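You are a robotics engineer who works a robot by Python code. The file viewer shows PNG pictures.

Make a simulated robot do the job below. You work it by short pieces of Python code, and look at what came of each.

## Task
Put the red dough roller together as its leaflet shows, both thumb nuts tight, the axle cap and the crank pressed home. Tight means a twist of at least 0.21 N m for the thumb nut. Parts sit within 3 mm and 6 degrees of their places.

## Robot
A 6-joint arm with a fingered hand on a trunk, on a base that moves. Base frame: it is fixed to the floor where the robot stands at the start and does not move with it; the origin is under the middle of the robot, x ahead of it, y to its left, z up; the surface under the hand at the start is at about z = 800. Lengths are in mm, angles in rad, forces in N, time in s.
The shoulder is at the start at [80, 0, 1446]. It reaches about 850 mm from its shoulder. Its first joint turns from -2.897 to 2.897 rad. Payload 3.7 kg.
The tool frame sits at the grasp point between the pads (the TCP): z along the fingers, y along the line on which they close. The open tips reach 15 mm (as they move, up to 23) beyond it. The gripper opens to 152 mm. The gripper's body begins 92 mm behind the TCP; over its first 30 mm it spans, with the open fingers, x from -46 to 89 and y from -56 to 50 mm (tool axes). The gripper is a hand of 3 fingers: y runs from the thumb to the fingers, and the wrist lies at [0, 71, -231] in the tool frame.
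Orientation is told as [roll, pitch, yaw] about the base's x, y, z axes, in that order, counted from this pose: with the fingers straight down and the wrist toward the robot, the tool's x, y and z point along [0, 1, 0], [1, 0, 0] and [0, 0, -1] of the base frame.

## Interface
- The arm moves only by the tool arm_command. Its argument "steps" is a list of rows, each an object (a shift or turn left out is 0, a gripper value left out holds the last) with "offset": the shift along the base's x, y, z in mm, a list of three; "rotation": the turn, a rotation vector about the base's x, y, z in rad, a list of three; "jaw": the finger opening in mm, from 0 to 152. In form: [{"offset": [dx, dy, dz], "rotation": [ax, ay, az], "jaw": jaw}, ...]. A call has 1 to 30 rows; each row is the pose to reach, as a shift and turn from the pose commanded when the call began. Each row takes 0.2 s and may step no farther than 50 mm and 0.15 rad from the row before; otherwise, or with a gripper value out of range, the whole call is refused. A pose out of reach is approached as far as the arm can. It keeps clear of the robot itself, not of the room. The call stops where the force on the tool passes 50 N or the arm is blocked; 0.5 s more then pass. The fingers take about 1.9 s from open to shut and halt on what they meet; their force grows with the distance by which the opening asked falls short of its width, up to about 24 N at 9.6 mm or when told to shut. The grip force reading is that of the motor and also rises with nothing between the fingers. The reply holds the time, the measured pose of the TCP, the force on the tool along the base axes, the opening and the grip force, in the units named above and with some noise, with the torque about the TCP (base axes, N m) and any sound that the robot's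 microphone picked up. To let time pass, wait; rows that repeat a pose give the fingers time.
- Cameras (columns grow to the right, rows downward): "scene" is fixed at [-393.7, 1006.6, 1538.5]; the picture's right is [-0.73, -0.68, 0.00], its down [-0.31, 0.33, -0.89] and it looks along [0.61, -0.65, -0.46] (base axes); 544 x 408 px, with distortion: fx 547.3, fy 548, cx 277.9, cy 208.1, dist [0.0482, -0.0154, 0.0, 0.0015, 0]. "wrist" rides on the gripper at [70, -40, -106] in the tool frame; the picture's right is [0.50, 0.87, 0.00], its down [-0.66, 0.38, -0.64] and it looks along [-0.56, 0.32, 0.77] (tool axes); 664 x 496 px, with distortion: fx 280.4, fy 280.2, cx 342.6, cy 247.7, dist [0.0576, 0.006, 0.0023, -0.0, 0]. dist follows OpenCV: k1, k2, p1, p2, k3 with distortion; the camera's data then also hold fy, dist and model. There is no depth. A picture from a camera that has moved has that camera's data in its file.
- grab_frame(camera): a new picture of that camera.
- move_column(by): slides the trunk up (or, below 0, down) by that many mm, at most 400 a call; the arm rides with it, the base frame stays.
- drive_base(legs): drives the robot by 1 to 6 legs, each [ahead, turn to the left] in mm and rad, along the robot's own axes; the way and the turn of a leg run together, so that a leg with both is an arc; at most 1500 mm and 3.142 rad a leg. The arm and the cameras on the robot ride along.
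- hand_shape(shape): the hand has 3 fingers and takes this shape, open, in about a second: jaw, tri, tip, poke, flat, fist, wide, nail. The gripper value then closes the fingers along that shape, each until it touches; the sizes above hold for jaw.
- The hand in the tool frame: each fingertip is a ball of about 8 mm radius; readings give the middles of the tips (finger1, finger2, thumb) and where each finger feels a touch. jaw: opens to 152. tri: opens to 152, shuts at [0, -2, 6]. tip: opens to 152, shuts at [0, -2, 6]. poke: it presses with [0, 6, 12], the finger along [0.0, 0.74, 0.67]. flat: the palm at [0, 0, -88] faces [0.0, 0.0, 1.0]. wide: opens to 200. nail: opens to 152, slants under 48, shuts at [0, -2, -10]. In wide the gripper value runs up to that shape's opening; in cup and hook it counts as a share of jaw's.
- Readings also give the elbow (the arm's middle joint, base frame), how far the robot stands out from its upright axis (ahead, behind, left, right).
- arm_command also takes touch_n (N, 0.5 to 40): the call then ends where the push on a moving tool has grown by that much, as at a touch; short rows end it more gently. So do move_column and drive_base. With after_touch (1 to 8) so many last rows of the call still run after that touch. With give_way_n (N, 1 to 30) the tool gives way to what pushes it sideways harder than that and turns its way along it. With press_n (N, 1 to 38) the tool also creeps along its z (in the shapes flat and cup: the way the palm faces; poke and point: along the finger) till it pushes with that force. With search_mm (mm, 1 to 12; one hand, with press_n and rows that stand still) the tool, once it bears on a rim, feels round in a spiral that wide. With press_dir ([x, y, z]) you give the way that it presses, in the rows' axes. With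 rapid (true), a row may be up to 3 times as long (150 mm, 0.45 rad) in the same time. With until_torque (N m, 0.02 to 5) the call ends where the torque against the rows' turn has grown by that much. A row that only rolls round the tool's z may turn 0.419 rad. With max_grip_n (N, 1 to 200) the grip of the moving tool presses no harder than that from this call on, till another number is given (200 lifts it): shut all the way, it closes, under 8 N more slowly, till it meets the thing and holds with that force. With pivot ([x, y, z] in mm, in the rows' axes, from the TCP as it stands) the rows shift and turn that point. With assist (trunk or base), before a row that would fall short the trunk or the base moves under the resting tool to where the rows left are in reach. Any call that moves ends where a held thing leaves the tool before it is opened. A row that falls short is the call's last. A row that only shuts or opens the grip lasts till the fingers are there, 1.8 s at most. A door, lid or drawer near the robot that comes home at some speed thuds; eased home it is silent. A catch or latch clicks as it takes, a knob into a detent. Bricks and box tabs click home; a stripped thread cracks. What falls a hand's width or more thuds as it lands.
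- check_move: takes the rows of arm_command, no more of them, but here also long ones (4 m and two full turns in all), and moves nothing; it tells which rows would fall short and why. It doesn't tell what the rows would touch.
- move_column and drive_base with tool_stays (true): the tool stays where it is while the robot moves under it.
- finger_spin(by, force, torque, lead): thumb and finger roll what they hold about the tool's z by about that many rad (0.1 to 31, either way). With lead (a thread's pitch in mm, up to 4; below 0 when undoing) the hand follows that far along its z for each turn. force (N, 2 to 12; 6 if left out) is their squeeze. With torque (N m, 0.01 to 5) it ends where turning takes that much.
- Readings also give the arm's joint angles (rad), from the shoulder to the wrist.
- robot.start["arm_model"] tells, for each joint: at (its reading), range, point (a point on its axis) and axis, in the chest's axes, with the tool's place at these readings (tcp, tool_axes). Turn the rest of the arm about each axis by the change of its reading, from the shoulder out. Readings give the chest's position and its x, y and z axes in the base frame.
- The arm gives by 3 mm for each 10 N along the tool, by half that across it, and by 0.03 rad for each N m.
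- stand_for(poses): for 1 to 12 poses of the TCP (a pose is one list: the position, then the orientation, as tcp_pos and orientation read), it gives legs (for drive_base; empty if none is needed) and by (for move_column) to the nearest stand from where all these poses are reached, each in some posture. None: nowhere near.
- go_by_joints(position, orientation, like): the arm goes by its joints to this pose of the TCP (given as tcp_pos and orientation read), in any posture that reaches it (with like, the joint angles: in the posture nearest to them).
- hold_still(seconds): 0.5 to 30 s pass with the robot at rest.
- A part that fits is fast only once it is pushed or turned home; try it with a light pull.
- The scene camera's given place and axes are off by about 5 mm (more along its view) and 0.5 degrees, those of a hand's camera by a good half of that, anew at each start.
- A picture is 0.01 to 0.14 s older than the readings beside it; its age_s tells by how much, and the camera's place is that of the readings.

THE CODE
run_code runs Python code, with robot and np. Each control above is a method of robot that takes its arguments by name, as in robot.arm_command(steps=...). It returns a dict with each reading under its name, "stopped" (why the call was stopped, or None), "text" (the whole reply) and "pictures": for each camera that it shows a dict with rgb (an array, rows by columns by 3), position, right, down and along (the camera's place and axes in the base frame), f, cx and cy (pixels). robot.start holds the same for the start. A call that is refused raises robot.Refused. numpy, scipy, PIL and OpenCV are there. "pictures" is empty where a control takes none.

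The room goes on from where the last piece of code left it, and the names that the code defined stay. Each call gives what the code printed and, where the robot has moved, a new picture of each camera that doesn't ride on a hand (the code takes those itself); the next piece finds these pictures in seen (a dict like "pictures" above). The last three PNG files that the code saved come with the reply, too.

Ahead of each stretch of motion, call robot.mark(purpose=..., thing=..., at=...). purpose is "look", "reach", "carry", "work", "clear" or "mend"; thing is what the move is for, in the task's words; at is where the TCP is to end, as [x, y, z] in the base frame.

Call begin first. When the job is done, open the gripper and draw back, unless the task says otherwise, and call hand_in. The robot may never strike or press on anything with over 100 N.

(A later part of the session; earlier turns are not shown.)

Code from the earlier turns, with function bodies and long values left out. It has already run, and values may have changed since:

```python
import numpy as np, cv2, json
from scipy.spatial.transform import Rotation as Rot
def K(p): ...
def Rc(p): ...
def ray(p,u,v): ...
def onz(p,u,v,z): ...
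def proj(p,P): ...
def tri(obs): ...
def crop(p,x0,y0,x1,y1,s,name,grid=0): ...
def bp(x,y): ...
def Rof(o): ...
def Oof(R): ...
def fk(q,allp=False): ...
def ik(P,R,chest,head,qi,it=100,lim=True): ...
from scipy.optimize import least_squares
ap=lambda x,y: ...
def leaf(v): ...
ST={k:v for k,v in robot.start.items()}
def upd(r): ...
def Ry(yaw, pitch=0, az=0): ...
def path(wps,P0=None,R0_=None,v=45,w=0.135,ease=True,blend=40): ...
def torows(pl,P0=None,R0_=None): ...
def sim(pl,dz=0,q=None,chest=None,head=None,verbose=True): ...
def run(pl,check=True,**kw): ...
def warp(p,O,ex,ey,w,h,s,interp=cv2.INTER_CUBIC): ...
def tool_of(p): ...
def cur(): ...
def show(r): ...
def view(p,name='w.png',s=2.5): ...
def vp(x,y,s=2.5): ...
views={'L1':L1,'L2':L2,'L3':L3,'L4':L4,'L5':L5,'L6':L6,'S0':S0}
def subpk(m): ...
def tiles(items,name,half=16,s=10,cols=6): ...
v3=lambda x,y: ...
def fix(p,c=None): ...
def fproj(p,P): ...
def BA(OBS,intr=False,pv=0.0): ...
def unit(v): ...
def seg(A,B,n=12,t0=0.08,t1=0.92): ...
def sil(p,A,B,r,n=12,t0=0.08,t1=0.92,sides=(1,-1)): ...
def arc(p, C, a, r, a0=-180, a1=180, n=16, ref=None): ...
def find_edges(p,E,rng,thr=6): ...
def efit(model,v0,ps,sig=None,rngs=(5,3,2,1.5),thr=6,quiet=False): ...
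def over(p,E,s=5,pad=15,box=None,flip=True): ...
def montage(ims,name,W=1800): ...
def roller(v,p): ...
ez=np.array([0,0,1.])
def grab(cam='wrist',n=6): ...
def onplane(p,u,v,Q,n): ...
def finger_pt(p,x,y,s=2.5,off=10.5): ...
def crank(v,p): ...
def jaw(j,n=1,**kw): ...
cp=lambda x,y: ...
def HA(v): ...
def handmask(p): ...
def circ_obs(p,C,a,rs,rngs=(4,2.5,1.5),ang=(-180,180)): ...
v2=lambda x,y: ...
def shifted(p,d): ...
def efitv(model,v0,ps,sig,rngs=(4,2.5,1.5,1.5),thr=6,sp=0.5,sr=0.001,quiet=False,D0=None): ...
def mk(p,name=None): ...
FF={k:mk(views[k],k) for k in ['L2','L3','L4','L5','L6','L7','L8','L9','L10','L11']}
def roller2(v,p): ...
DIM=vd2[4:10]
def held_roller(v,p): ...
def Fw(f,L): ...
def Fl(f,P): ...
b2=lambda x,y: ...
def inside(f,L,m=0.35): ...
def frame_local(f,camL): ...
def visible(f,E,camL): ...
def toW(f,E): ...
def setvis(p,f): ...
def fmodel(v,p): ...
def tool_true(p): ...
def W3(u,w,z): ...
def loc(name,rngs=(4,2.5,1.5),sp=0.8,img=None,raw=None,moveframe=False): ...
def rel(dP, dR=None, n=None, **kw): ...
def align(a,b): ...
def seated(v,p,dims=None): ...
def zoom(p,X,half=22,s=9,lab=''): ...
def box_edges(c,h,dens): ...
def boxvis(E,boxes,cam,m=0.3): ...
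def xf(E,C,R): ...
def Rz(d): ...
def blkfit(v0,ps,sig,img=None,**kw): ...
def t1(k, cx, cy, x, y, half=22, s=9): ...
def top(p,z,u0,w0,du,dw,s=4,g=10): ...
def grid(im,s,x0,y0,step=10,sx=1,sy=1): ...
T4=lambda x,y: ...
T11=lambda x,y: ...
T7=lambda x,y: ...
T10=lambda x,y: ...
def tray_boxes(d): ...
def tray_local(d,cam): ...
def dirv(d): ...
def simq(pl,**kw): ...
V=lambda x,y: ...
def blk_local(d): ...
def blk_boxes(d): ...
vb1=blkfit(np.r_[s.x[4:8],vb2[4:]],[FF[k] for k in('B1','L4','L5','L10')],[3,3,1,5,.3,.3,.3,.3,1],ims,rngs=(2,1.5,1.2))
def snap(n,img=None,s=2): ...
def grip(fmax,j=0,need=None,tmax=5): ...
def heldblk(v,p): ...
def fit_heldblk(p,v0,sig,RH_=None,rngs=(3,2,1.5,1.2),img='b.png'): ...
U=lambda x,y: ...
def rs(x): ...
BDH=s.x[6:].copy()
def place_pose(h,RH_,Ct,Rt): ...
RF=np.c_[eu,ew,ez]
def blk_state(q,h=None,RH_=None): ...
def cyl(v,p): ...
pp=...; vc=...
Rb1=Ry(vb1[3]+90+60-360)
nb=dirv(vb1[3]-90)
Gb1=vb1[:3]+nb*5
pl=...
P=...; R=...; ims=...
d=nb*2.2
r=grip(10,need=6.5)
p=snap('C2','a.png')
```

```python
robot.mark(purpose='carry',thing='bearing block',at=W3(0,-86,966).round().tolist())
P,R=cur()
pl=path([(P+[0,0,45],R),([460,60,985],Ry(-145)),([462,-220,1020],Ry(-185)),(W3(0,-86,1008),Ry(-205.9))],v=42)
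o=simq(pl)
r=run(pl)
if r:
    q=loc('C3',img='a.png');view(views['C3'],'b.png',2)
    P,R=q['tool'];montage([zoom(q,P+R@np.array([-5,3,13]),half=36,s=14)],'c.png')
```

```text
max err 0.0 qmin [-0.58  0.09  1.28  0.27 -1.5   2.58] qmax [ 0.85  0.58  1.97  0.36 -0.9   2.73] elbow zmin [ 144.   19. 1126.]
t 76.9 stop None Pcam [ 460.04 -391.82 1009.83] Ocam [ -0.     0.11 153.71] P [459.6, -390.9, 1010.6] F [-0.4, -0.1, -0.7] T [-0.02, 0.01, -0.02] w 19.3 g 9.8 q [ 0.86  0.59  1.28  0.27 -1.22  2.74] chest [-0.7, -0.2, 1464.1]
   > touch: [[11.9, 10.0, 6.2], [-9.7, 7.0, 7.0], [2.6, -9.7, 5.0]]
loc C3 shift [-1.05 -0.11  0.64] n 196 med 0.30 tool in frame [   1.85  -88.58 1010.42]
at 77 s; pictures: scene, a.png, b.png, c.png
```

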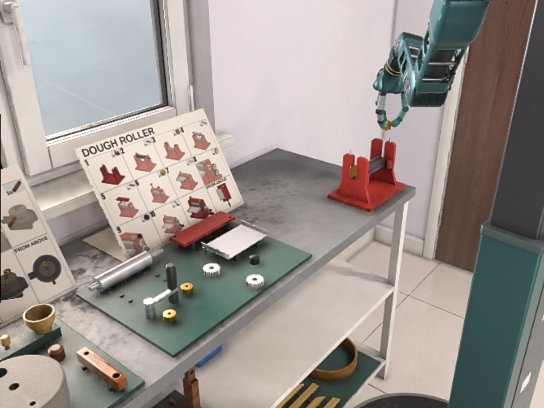

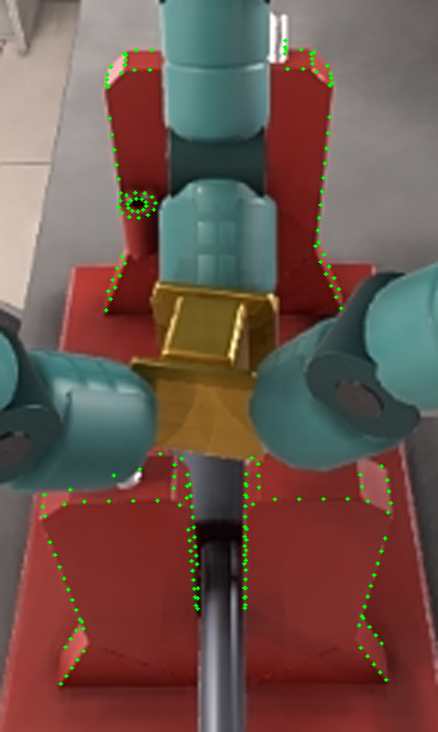

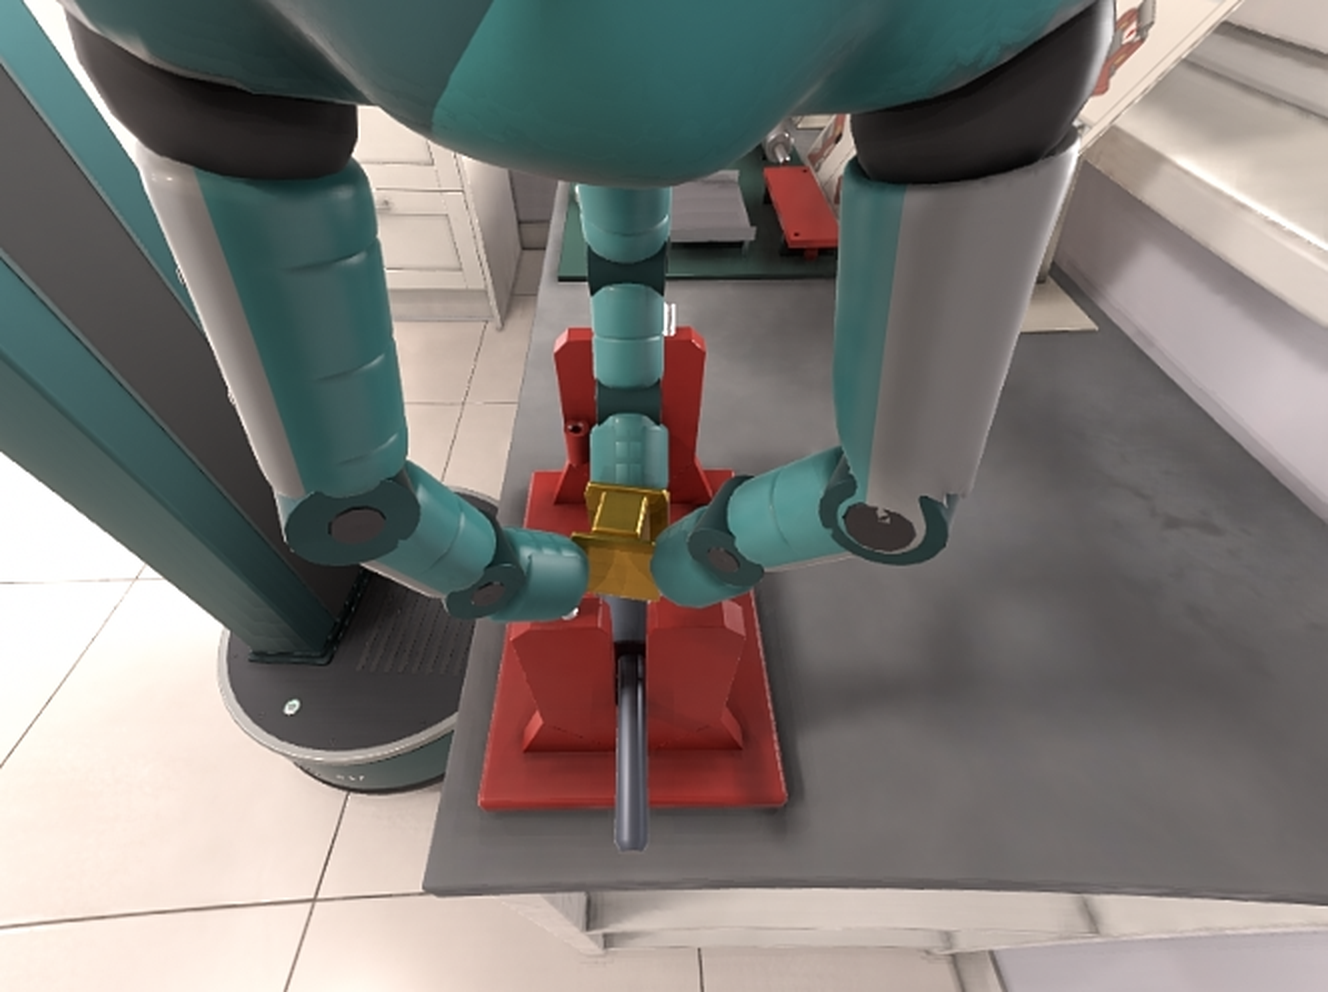

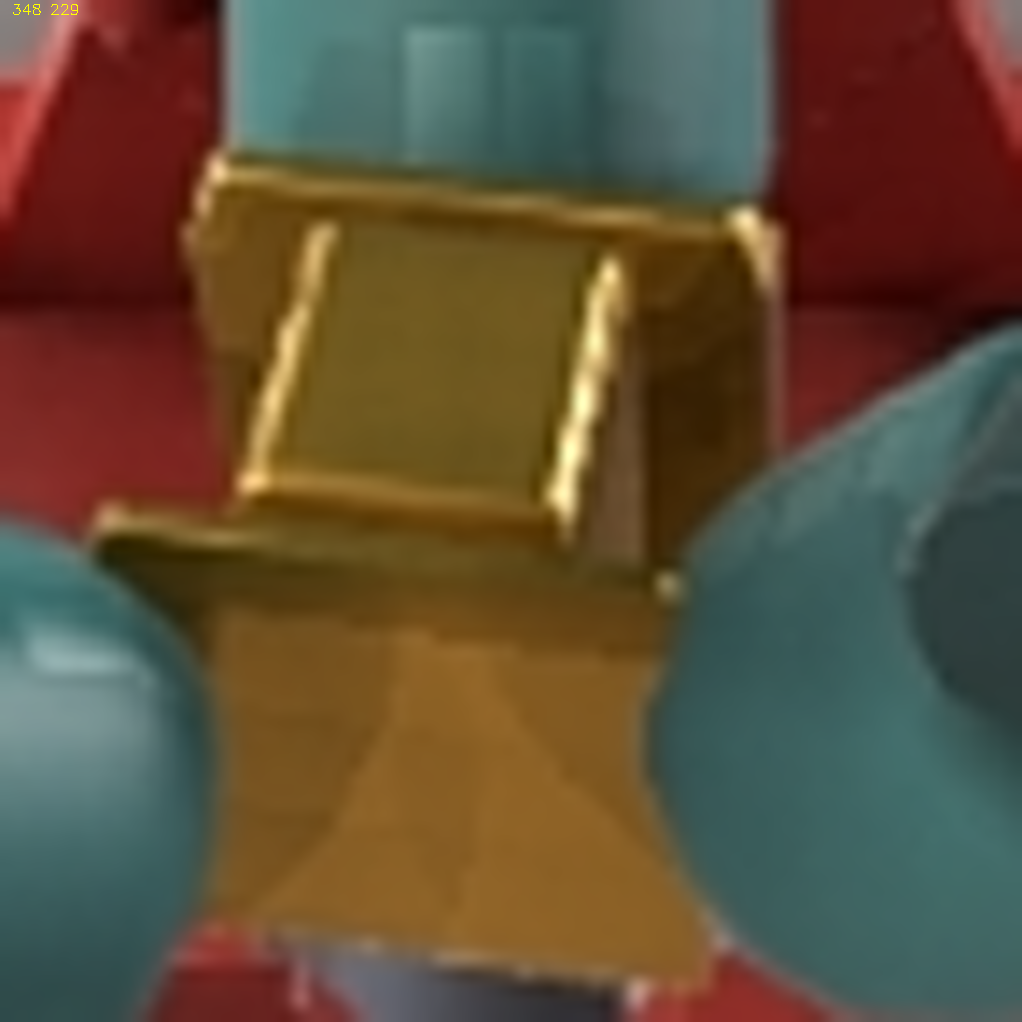

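```python
RH2=np.c_[[-0.5,-0.866,0],[-0.866,0.5,0],[0,0,-1.]]
DH=dict(zip('c t b hs ht cr'.split(),BDH));DH['m']=(DH['t']+DH['b'])/2
def fit_pts(q,RH_,x0,pts,lines,pri,D=DH):
    P,R=q['tool']
    def rs(x):
        Rb=R@RH_@Rot.from_rotvec(np.radians(x[3:6])).as_matrix();pr=lambda ks:fproj(q,np.array([eval(k,{},D) for k in ks],float)@Rb.T+P+R@x[:3])
        r=[(pr(pts)-np.array(list(pts.values()))).ravel()/.3]
        for (a,b),us in lines.items():
            A,B=pr([a,b]);n=unit([-(B-A)[1],(B-A)[0]]);r.append((np.array(us)-A)@n/.3)
        return np.r_[np.concatenate(r),(x-x0)/pri]
    s=least_squares(rs,x0,loss='soft_l1');print(s.x,'max px',np.abs(s.fun[:-6]).max()*.3,'sd',np.sqrt(np.diag(np.linalg.inv(s.jac.T@s.jac))));return s.x
U=lambda x,y:t1('C3',348,229,x,y,36,14)[1:]
hb2=fit_pts(q,RH2,np.array([-3,2,13.2,0,0,-8.]),{'-cr,m,ht':U(217,162),'cr,m,ht':U(745,212),'c,b,hs':U(768,285),'-cr,-m,ht':U(108,515),'cr,-m,ht':U(668,582)},{('-c,-t,hs','c,-t,hs'):[U(220,612),U(660,660)],('-c,-t,-hs','c,-t,-hs'):[U(230,927),U(700,988)]},np.array([9,9,.8,3,3,20]))
def blkE(q,h,RH_):
    P,R=q['tool'];Rb=R@RH_@Rot.from_rotvec(np.radians(h[3:6])).as_matrix();d=DH;E=[]
    for s in(1,-1):
        for z in(d['hs'],-d['hs']): E.append(seg((-d['c'],s*d['t'],z),(d['c'],s*d['t'],z),9,0,1))
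        E.append(seg((-d['cr'],s*d['m'],d['ht']),(d['cr'],s*d['m'],d['ht']),9,0,1))
        for s2 in(1,-1): E.append(seg((s2*d['c'],s*d['b'],-d['hs']),(s2*d['c'],s*d['b'],d['hs']),6,0,1))
    return xf(np.vstack(E),P+R@h[:3],Rb)
montage([over(q,blkE(q,hb2,RH2),s=12,pad=8)],'a.png')
C,t=blk_state(q,hb2,RH2)
```

```text
[ -1.72   3.05  13.52  -1.33  -4.49 -10.87] max px 1.5517312984882494 sd [0.35 0.32 0.57 0.73 1.12 0.67]
block centre [  0.09 -85.57 996.9 ] turn needed [ 1.1   4.59 11.21]
at 77 s; pictures: a.png
```

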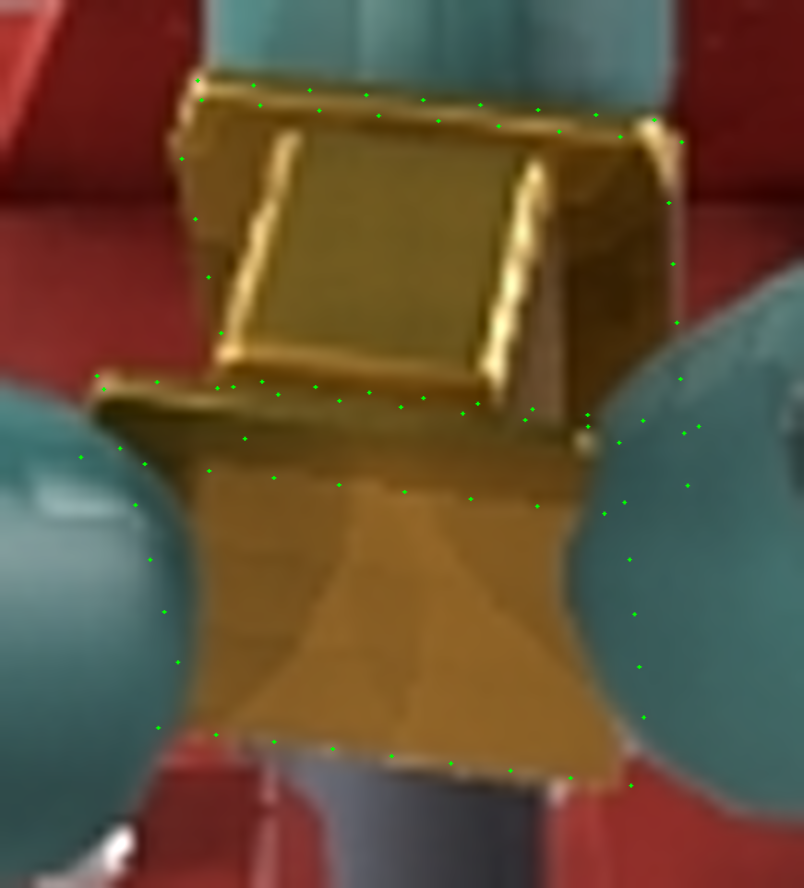

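```python
D2=dict(c=11,t=10,b=6.7,hs=10.4,ht=13.1,cr=10.2,m=8.35,a=6.1,ac=5.2,bc=5.8)
hb2=fit_pts(q,RH2,np.array([-3,2,13.2,0,0,-8.]),{'-cr,m,ht':U(217,164),'cr,m,ht':U(745,214),'-cr,-m,ht':U(110,517)},{('-c,-t,hs','c,-t,hs'):[U(220,612),U(660,660)],('-c,-t,-hs','c,-t,-hs'):[U(230,927),U(700,988)],('-cr,-m,ht','cr,-m,ht'):[U(250,528),U(620,563)],('c,b,hs','c,b,-hs'):[U(767,310),U(770,440)],('-c,b,hs','-c,b,-hs'):[U(193,275),U(232,465)],('a,b,hs','a,b,-hs'):[U(636,350),U(643,550)],('-ac,-bc,ht','-ac,bc,ht'):[U(322,235),U(258,475)],('ac,-bc,ht','ac,bc,ht'):[U(610,270),U(560,495)]},np.array([9,9,.8,3,3,20]),D=D2)
DH=D2
montage([over(q,blkE(q,hb2,RH2),s=12,pad=8)],'a.png')
C,t=blk_state(q,hb2,RH2)
```

```text
[-1.21  3.17 12.85 -1.47 -1.95 -9.14] max px 0.4802708397284011 sd [0.31 0.2  0.51 0.47 0.52 0.43]
block centre [ -0.27 -85.95 997.56] turn needed [1.41 2.07 9.49]
at 77 s; pictures: a.png
```

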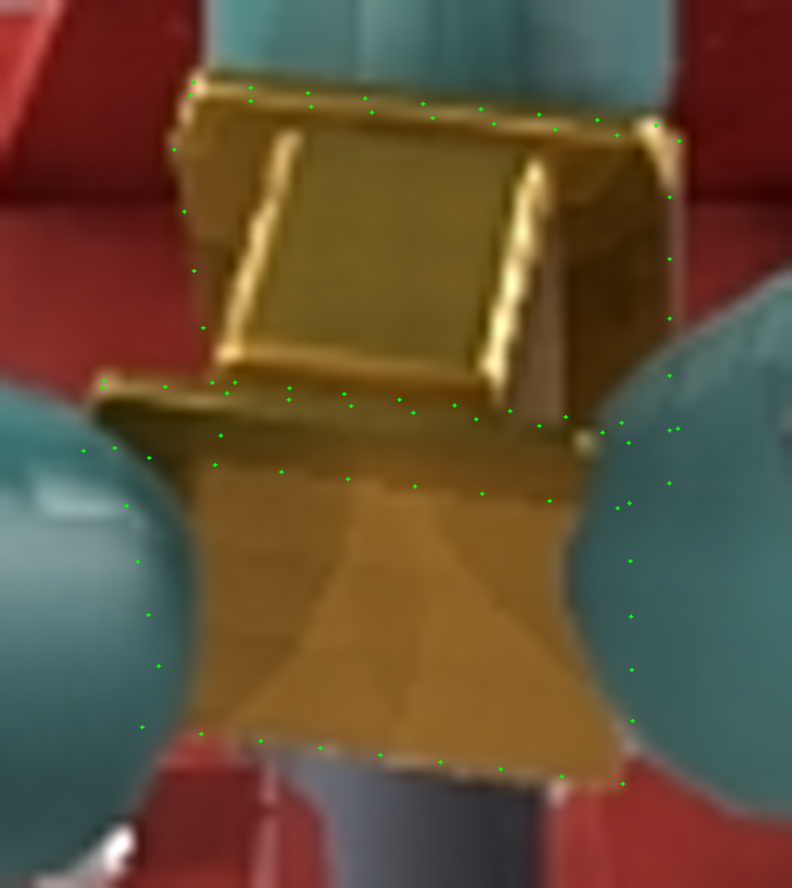

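```python
P,R=q['tool'];Pt,Rt=place_pose(hb2,RH2,W3(0,-80.9,970),RF)
r=rel(Pt-P,Rot.from_matrix(Rt@R.T).as_rotvec(),n=4)
q=loc('C4');C,t=blk_state(q,hb2,RH2)
P,R=q['tool'];montage([zoom(q,P+R@np.array([-5,3,13]),half=36,s=14),over(q,blkE(q,hb2,RH2),s=8,pad=25)],'a.png')
```

```text
t 78.2 stop None Pcam [ 458.56 -384.89  979.67] Ocam [ -0.72  -2.15 163.27] P [458.6, -386.4, 982.0] F [-0.9, -0.1, -0.9] T [-0.05, -0.02, 0.0] w 19.0 g 10.1 q [ 0.86  0.61  1.12  0.38 -1.19  2.53] chest [0.0, -0.6, 1464.0]
   > touch: [[11.8, 9.8, 7.1], [-9.5, 5.7, 6.6], [2.3, -9.4, 5.7]]
loc C4 shift [ 0.64 -1.69  0.85] n 147 med 0.26 tool in frame [  2.5  -83.24 980.52]
block centre [ -0.45 -80.67 967.81] turn needed [-0.13  0.22 -0.04]
at 78 s; pictures: scene, a.png
```

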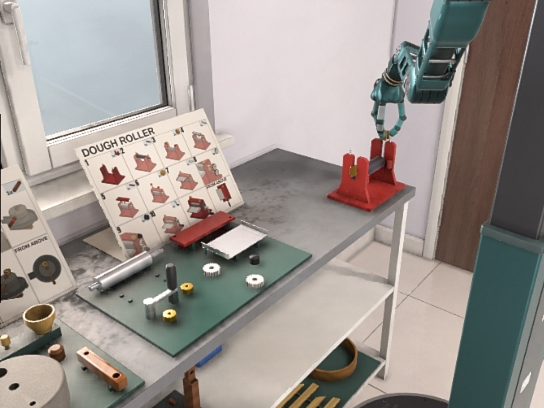

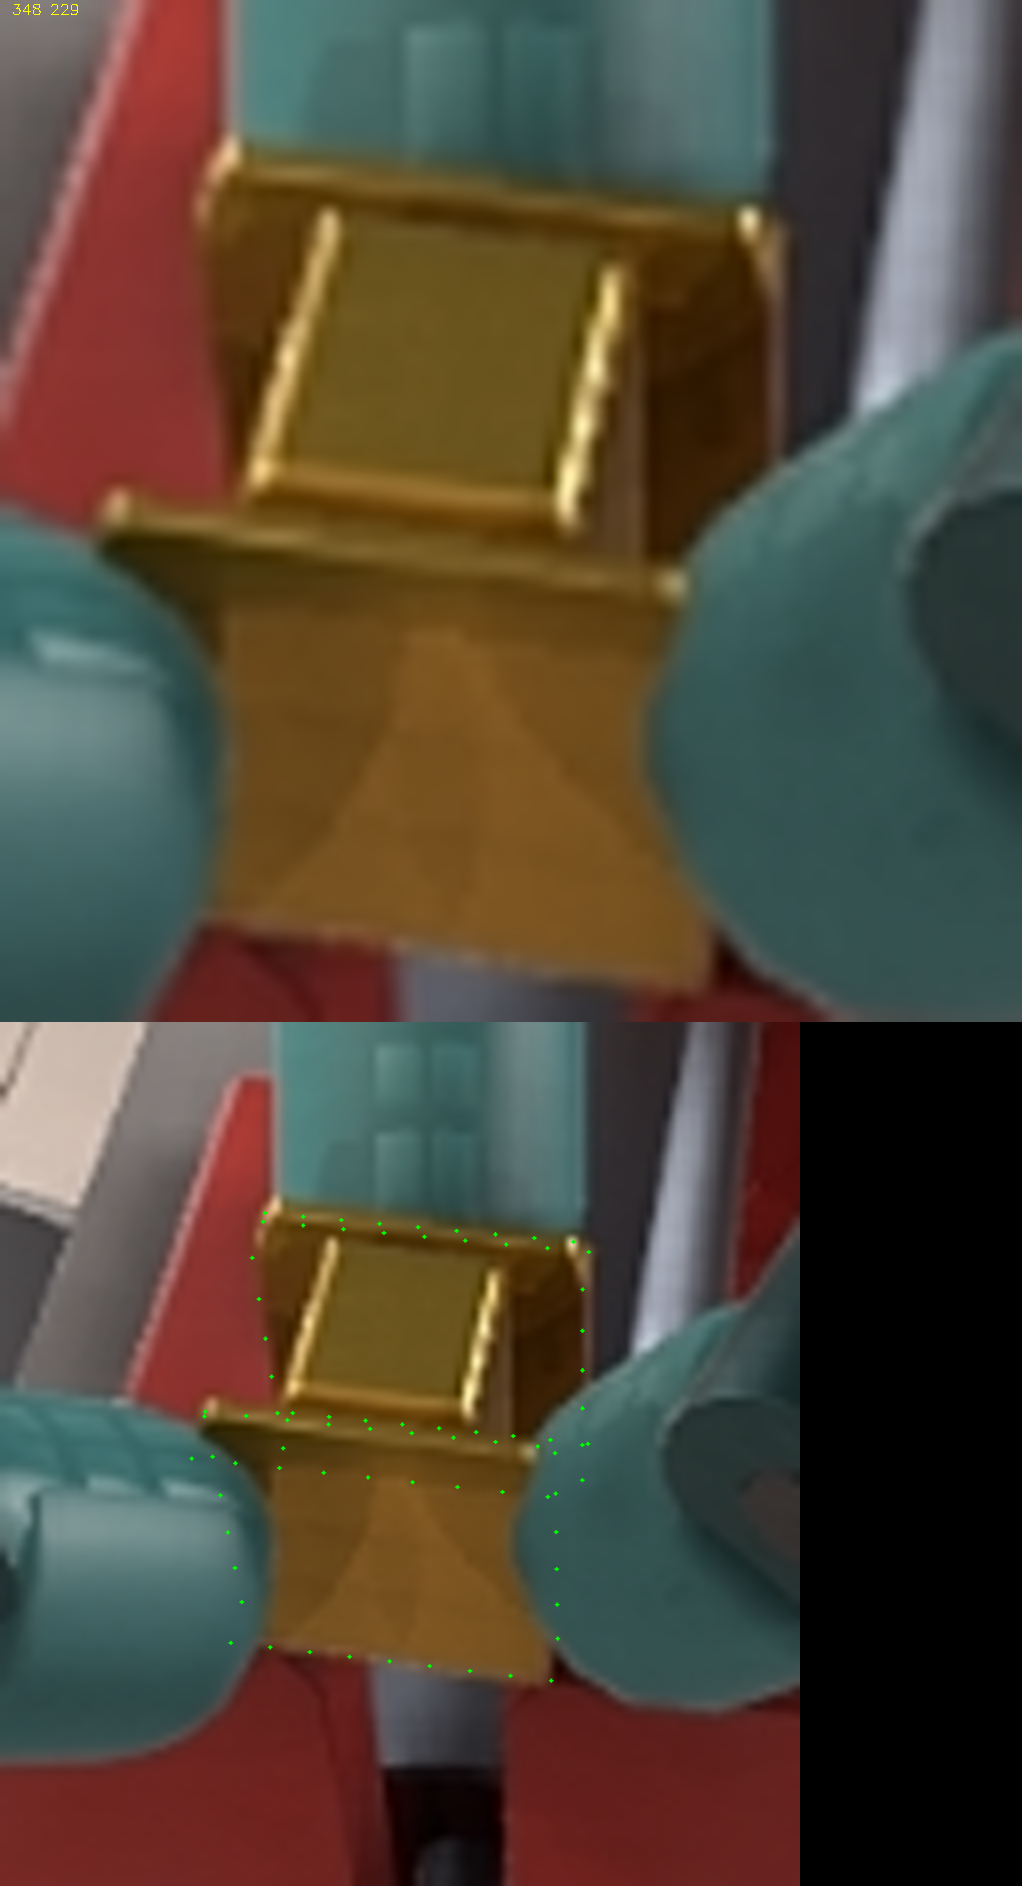

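```python
U=lambda x,y:t1('C4',348,229,x,y,36,14)[1:]
hb2=fit_pts(q,RH2,np.array([-1.2,3.2,12.85,-1.5,-2,-10.]),{'-cr,m,ht':U(232,149),'cr,m,ht':U(750,216),'-cr,-m,ht':U(120,501)},{('-c,-t,hs','c,-t,hs'):[U(228,600),U(660,658)],('-c,-t,-hs','c,-t,-hs'):[U(225,918),U(700,990)],('-cr,-m,ht','cr,-m,ht'):[U(250,517),U(620,565)],('c,b,hs','c,b,-hs'):[U(772,310),U(773,440)],('-c,b,hs','-c,b,-hs'):[U(203,275),U(232,465)],('a,b,hs','a,b,-hs'):[U(637,350),U(643,550)],('-ac,-bc,ht','-ac,bc,ht'):[U(328,222),U(263,465)],('ac,-bc,ht','ac,bc,ht'):[U(612,275),U(566,500)]},np.array([9,9,.5,3,3,20]),D=D2)
C,t=blk_state(q,hb2,RH2)
P,R=q['tool'];Pt,Rt=place_pose(hb2,RH2,W3(0,-80.9,C[2]),RF);d=Pt-P;rv=Rot.from_matrix(Rt@R.T).as_rotvec();print(d,np.degrees(rv))
r=robot.arm_command(steps=[{'offset':(d+ez*z).tolist(),'rotation':rv.tolist()} for z in(-1.5,-4,-7,-10,-12.5,-15)],touch_n=3);show(r)
q=loc('C5');C,t=blk_state(q,hb2,RH2)
P,R=q['tool'];montage([over(q,blkE(q,hb2,RH2),s=9,pad=30)],'a.png')
```

```text
[ -1.36   3.3   12.77  -1.62  -0.76 -10.01] max px 0.7663981736926644 sd [0.26 0.18 0.42 0.46 0.5  0.46]
block centre [ -0.51 -80.49 967.9 ] turn needed [ 0.22 -0.95  0.81]
[ 0.37 -0.38  0.04] [ 0.22 -0.95  0.81]
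t 79.9 stop None Pcam [ 460.07 -387.01  965.84] Ocam [ -1.18  -1.35 164.15] P [459.1, -388.1, 964.6] F [-0.9, 1.2, -0.1] T [0.04, 0.01, -0.01] w 19.2 g 9.0 q [ 0.87  0.61  1.06  0.41 -1.14  2.48] chest [-0.1, -0.3, 1464.0]
   > touch: [[12.1, 10.7, 6.5], [-9.7, 7.4, 5.4], [2.1, -11.4, 5.7]]
loc C5 shift [-0.1  -0.04 -0.01] n 146 med 0.23 tool in frame [  3.03 -83.83 965.82]
block centre [  0.17 -81.09 953.16] turn needed [ 0.02 -0.1  -0.12]
at 80 s; pictures: scene, a.png
```

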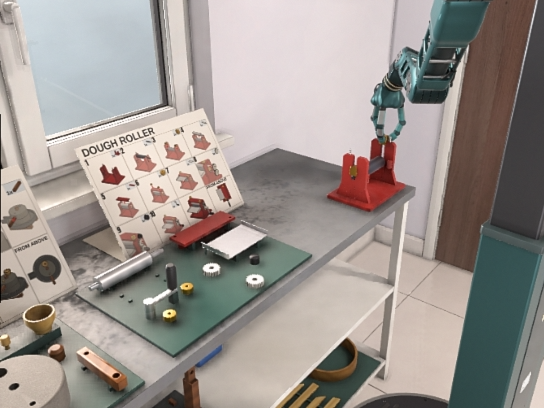

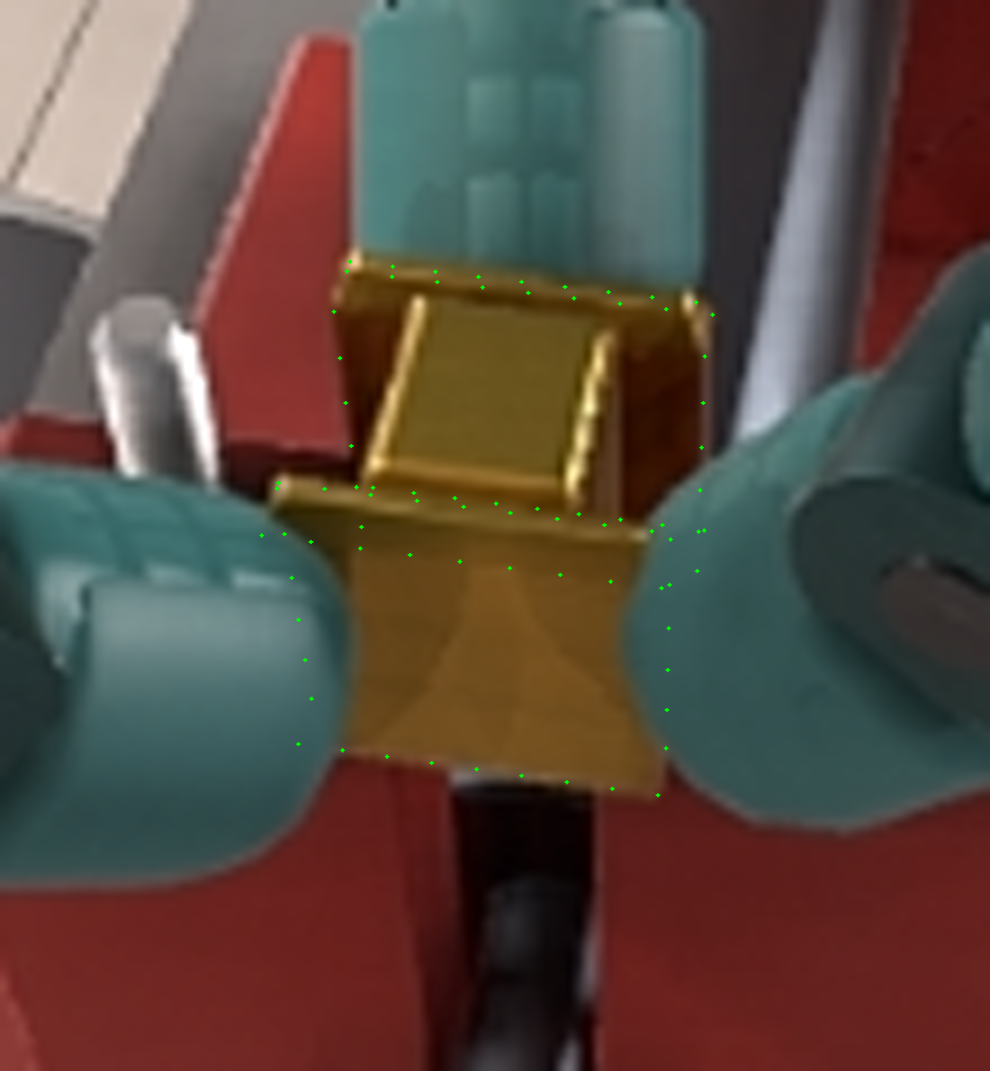

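```python
robot.mark(purpose='clear',thing='bearing block',at=W3(3,-84,1010).round().tolist())
r=jaw(32)
r=rel(ez*44,n=3)
q=loc('C6');view(views['C6'],'a.png',2)
def roller3(v,p):
    x,y,z,yaw,ll=v;r,L,ra,ls,_,re=DIM
    C=np.array([x,y,z]);a=np.array([-np.sin(np.radians(yaw)),np.cos(np.radians(yaw)),0])
    A=C+a*L/2;B=C-a*L/2
    return np.vstack([sil(p,A,B,r,20),sil(p,B-a*18,B-a*(ll-4),ra,8,0.1,0.9),arc(p,A,a,r,-70,70,12),arc(p,B,a,r,-70,70,12),arc(p,B-a*ll,a,re,-35,35,7),sil(p,A+a*6,A+a*ls,ra,5,0.1,0.8),arc(p,A+a*ls,a,ra,-50,50,5)])
vsr,pp=efitv(roller3,[591,466.5,828,4.2,46],[FF[k] for k in('L5','L6','L7','L8','L10','L11')],[5,5,3,2,6],rngs=(6,4,2.5,1.5))
montage([over(p,roller3(vsr,p),s=3) for p in pp[:4]],'b.png')
```

```text
t 81.0 stop None Pcam [ 460.04 -387.16  965.59] Ocam [ -1.15  -1.34 164.11] P [459.1, -388.3, 964.4] F [0.9, -0.4, 0.0] T [-0.03, -0.04, 0.0] w 34.1 g 0.2 q [ 0.87  0.61  1.06  0.41 -1.14  2.48] chest [-0.1, -0.5, 1464.0]
   > mean force: [-0.03, 0.37, 0.11]
tips [[20.4, 12.1, 6.3], [-20.6, 11.9, 6.7], [-0.2, -24.5, 6.3]]
t 82.1 stop None Pcam [ 460.21 -387.54 1009.42] Ocam [ -1.1   -1.32 164.06] P [457.7, -389.2, 1008.5] F [-0.3, 0.2, -0.2] T [0.04, -0.01, 0.02] w 31.8 g 0.0 q [ 0.87  0.62  1.21  0.39 -1.28  2.55] chest [-0.3, -0.5, 1463.9]
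loc C6 shift [-0.76 -1.37  0.65] n 179 med 0.28 tool in frame [   2.53  -85.63 1010.04]
fit [589.99 466.85 828.03   4.51  46.63] 
  sd [0.23 0.23 0.21 0.02 0.06] n 593 med px 0.18 inl 0.98 
  views [[-0.0, 0.3, -1.0], [0.3, -0.6, 0.4], [0.6, 0.3, 0.4], [-0.8, 0.4, 0.2], [0.4, 0.4, -0.1], [-0.4, -0.6, 0.1]]
at 82 s; pictures: scene, a.png, b.png
```

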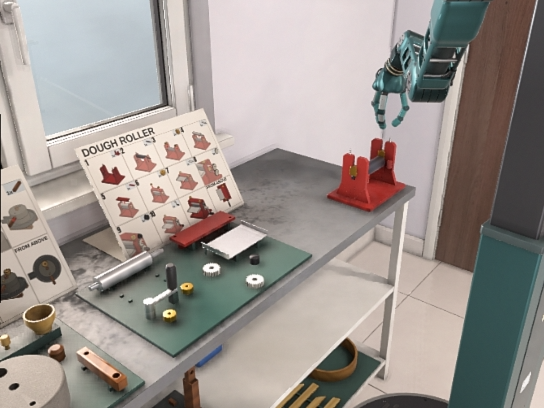

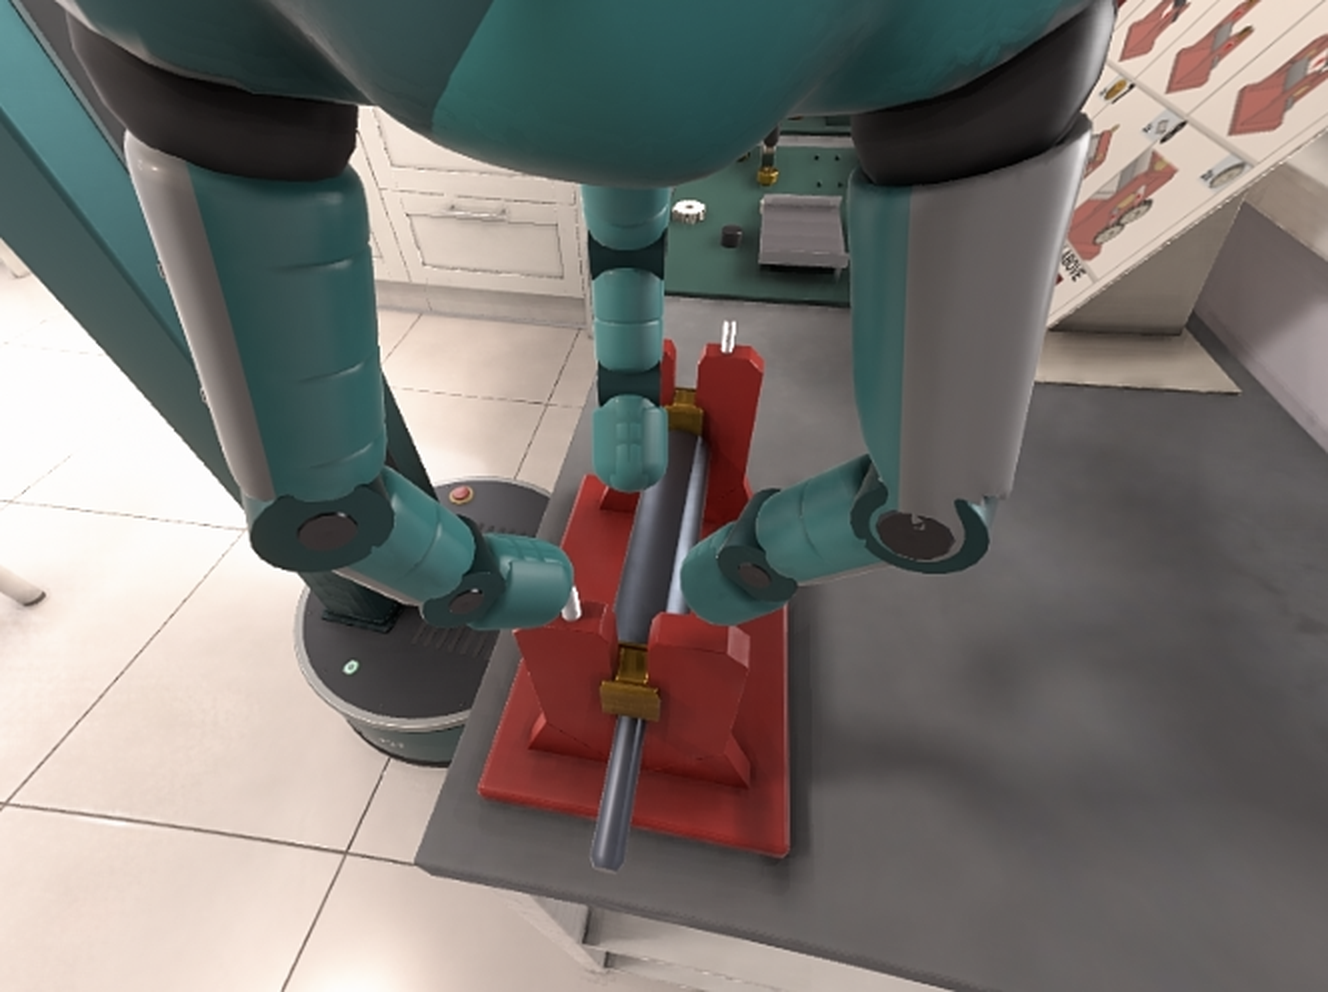

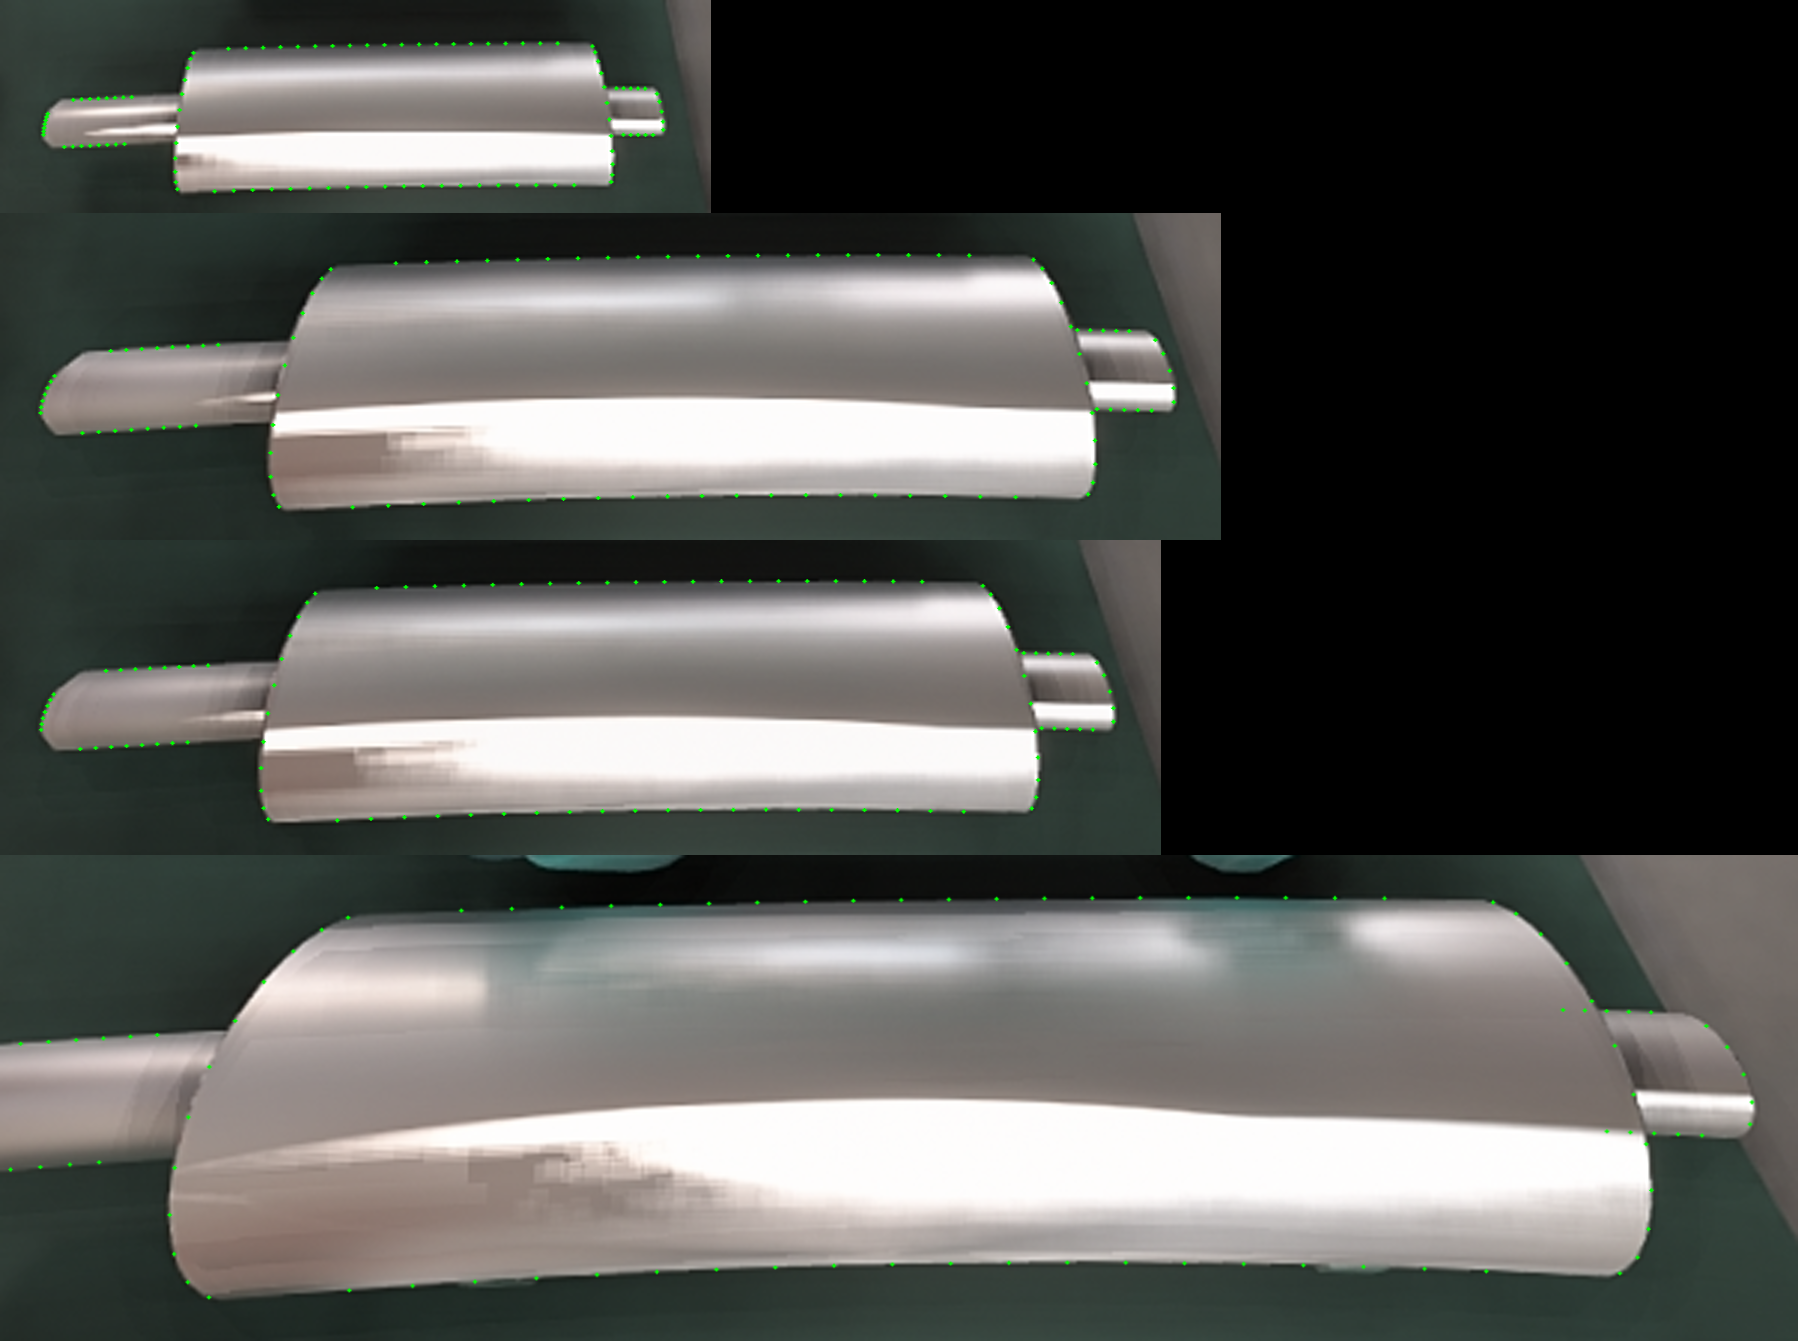

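```python
Rs=Ry(-120+vsr[3],16,vsr[3]);hs_=np.array([-0.866*14,0.5*14,4.0]);Gs=vsr[:3]-Rs@hs_-dirv(94.5)*1
print(Gs)
pl=path([([510,-120,1070],Ry(-165),74),([575,220,1125],Ry(-130,10,4.5),74),(Gs+[0,0,315],Rs,74)])
o=simq(pl)
robot.mark(purpose='reach',thing='silver roller',at=Gs.round().tolist())
r=run(pl)
if r:
    show(robot.move_column(by=-262))
    p=snap('D1','a.png')
    vs1=efit(roller3,vsr,[p],sig=[5,5,1,2,.01],rngs=(6,4,2,1.5));montage([over(p,roller3(vs1,p),s=3)],'b.png')
    P,R=p['tool'];print('to go',vs1[:3]-Rs@hs_-P)
```

```text
[602.38 466.82 835.74]
max err 0.0 qmin [-0.75  0.38  0.63  0.15 -1.65  2.56] qmax [ 0.83  1.13  1.93  0.4  -0.9   2.73] elbow zmin [ 235.  -39. 1160.]
t 86.8 stop None Pcam [ 602.82  468.91 1151.54] Ocam [  14.1     7.98 -114.44] P [602.5, 468.9, 1150.5] F [0.6, -0.5, 0.6] T [0.04, 0.01, 0.02] w 73.5 g 0.1 q [-0.75  1.13  0.64  0.14 -0.9   2.64] chest [0.1, -0.7, 1464.0]
t 90.9 stop None Pcam [603.34 469.5  890.07] Ocam [  14.08    7.93 -114.52] P [601.7, 468.0, 888.5] F [0.0, -0.3, 0.3] T [0.01, -0.01, 0.01] w 73.5 g 0.1 q [-0.75  1.13  0.63  0.14 -0.9   2.63] chest [0.5, 0.3, 1203.4]
fit [590.04 467.1  828.41   4.45  46.63] 
  sd [0.08 0.1  0.19 0.07 0.01] n 49 med px 0.15 inl 0.94
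to go [ -0.98  -1.42 -53.96]
at 91 s; pictures: scene, a.png, b.png
```

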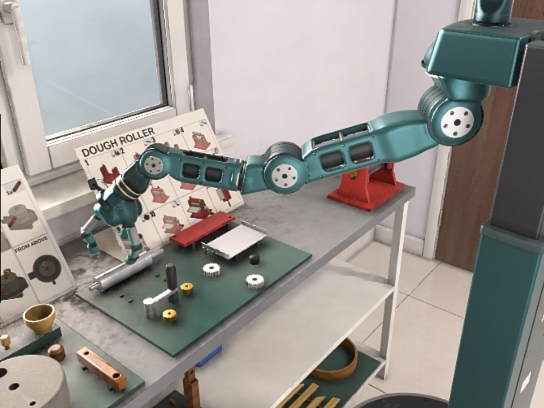

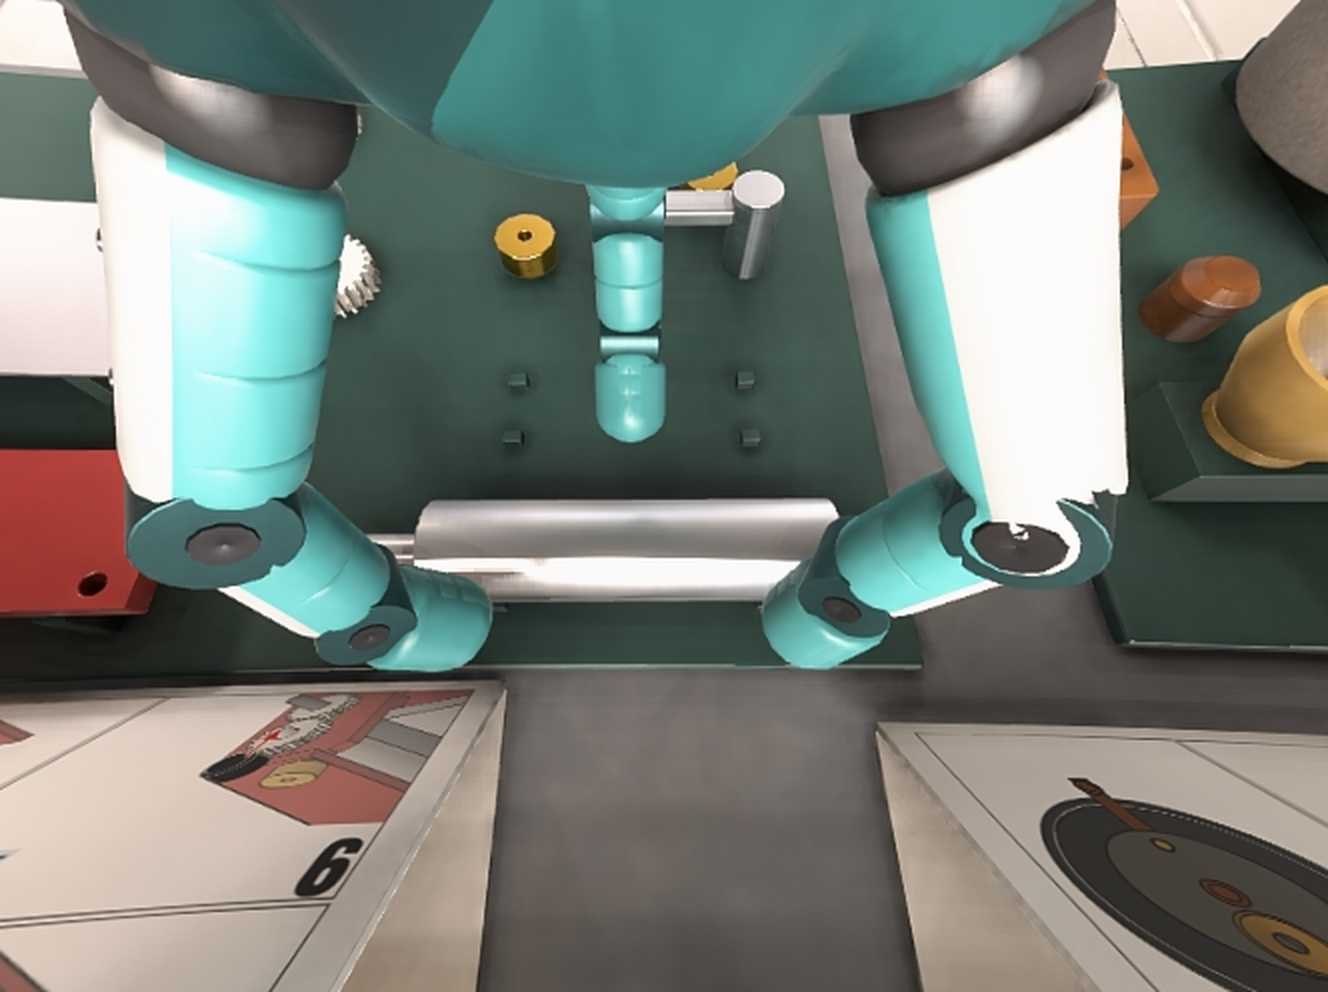

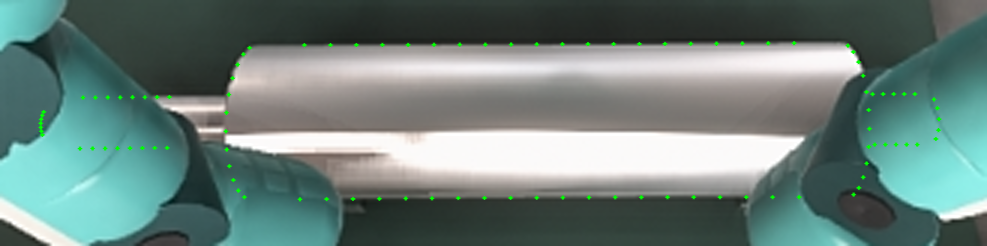

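```python
show(robot.move_column(by=-36))
P,R=cur();P=(P+np.array(ST['tcp_pos']))/2
r=rel(vs1[:3]-Rs@hs_-P+[-0.5,-1,0],n=2)
r=grip(200,need=20)
p=snap('D2','a.png')
```

```text
t 92.0 stop None Pcam [604.37 468.6  853.78] Ocam [  14.19    7.94 -114.47] P [601.6, 469.4, 853.1] F [-0.2, -0.6, 0.9] T [-0.02, 0.01, -0.02] w 73.5 g 0.1 q [-0.75  1.12  0.63  0.14 -0.89  2.63] chest [0.0, 0.8, 1169.4]
t 92.7 stop None Pcam [601.72 466.27 836.91] Ocam [  14.19    7.89 -114.42] P [599.3, 466.7, 835.5] F [1.5, 0.5, 0.8] T [0.02, 0.05, 0.04] w 73.5 g 0.1 q [-0.75  1.1   0.61  0.15 -0.86  2.62] chest [0.2, 1.0, 1169.5]
t 94.6 stop None Pcam [601.78 465.46 836.79] Ocam [  14.22    7.87 -114.38] P [601.9, 465.6, 835.3] F [1.0, -0.5, 0.2] T [-0.02, -0.01, 0.01] w 36.4 g 0.1 q [-0.75  1.1   0.61  0.15 -0.85  2.62] chest [0.4, 0.8, 1169.4]
   > mean force: [0.27, -0.12, 0.11]
   > touch: [[13.6, 14.3, 6.2], [-26.9, 16.2, 6.4], [-6.8, -19.4, 5.5]]
tips [[18.7, 11.0, 7.2], [-33.8, 19.7, 7.0], [-0.8, -23.9, 6.1]]
t 95.1 stop None Pcam [603.26 466.39 837.78] Ocam [  14.37    7.88 -114.42] P [601.6, 465.2, 836.3] F [3.0, 0.0, 1.3] T [-0.03, -0.06, 0.04] w 33.7 g 0.1 q [-0.75  1.1   0.61  0.15 -0.85  2.62] chest [1.4, 1.0, 1169.1]
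   > mean force: [1.73, -0.63, 0.84]
   > touch: [[10.9, 12.8, 8.1], [-28.4, 15.5, 5.7], -]
tips [[16.2, 9.6, 7.2], [-33.8, 19.7, 7.0], [-0.8, -23.9, 6.1]]
t 95.8 stop None Pcam [606.07 464.47 837.32] Ocam [  14.5     8.04 -114.37] P [602.8, 464.0, 836.6] F [5.7, -2.7, -0.2] T [-0.05, -0.08, 0.02] w 30.4 g 23.6 q [-0.74  1.1   0.61  0.15 -0.85  2.62] chest [1.9, 0.9, 1169.0]
   > mean force: [4.68, -1.52, 1.45]
   > touch: [[7.2, 10.6, 7.6], [-29.3, 16.4, 6.1], [-5.8, -15.5, 3.1]]
tips [[12.9, 7.0, 8.6], [-33.9, 19.6, 5.3], [-0.1, -19.8, 3.9]]
at 96 s; pictures: scene, a.png
```

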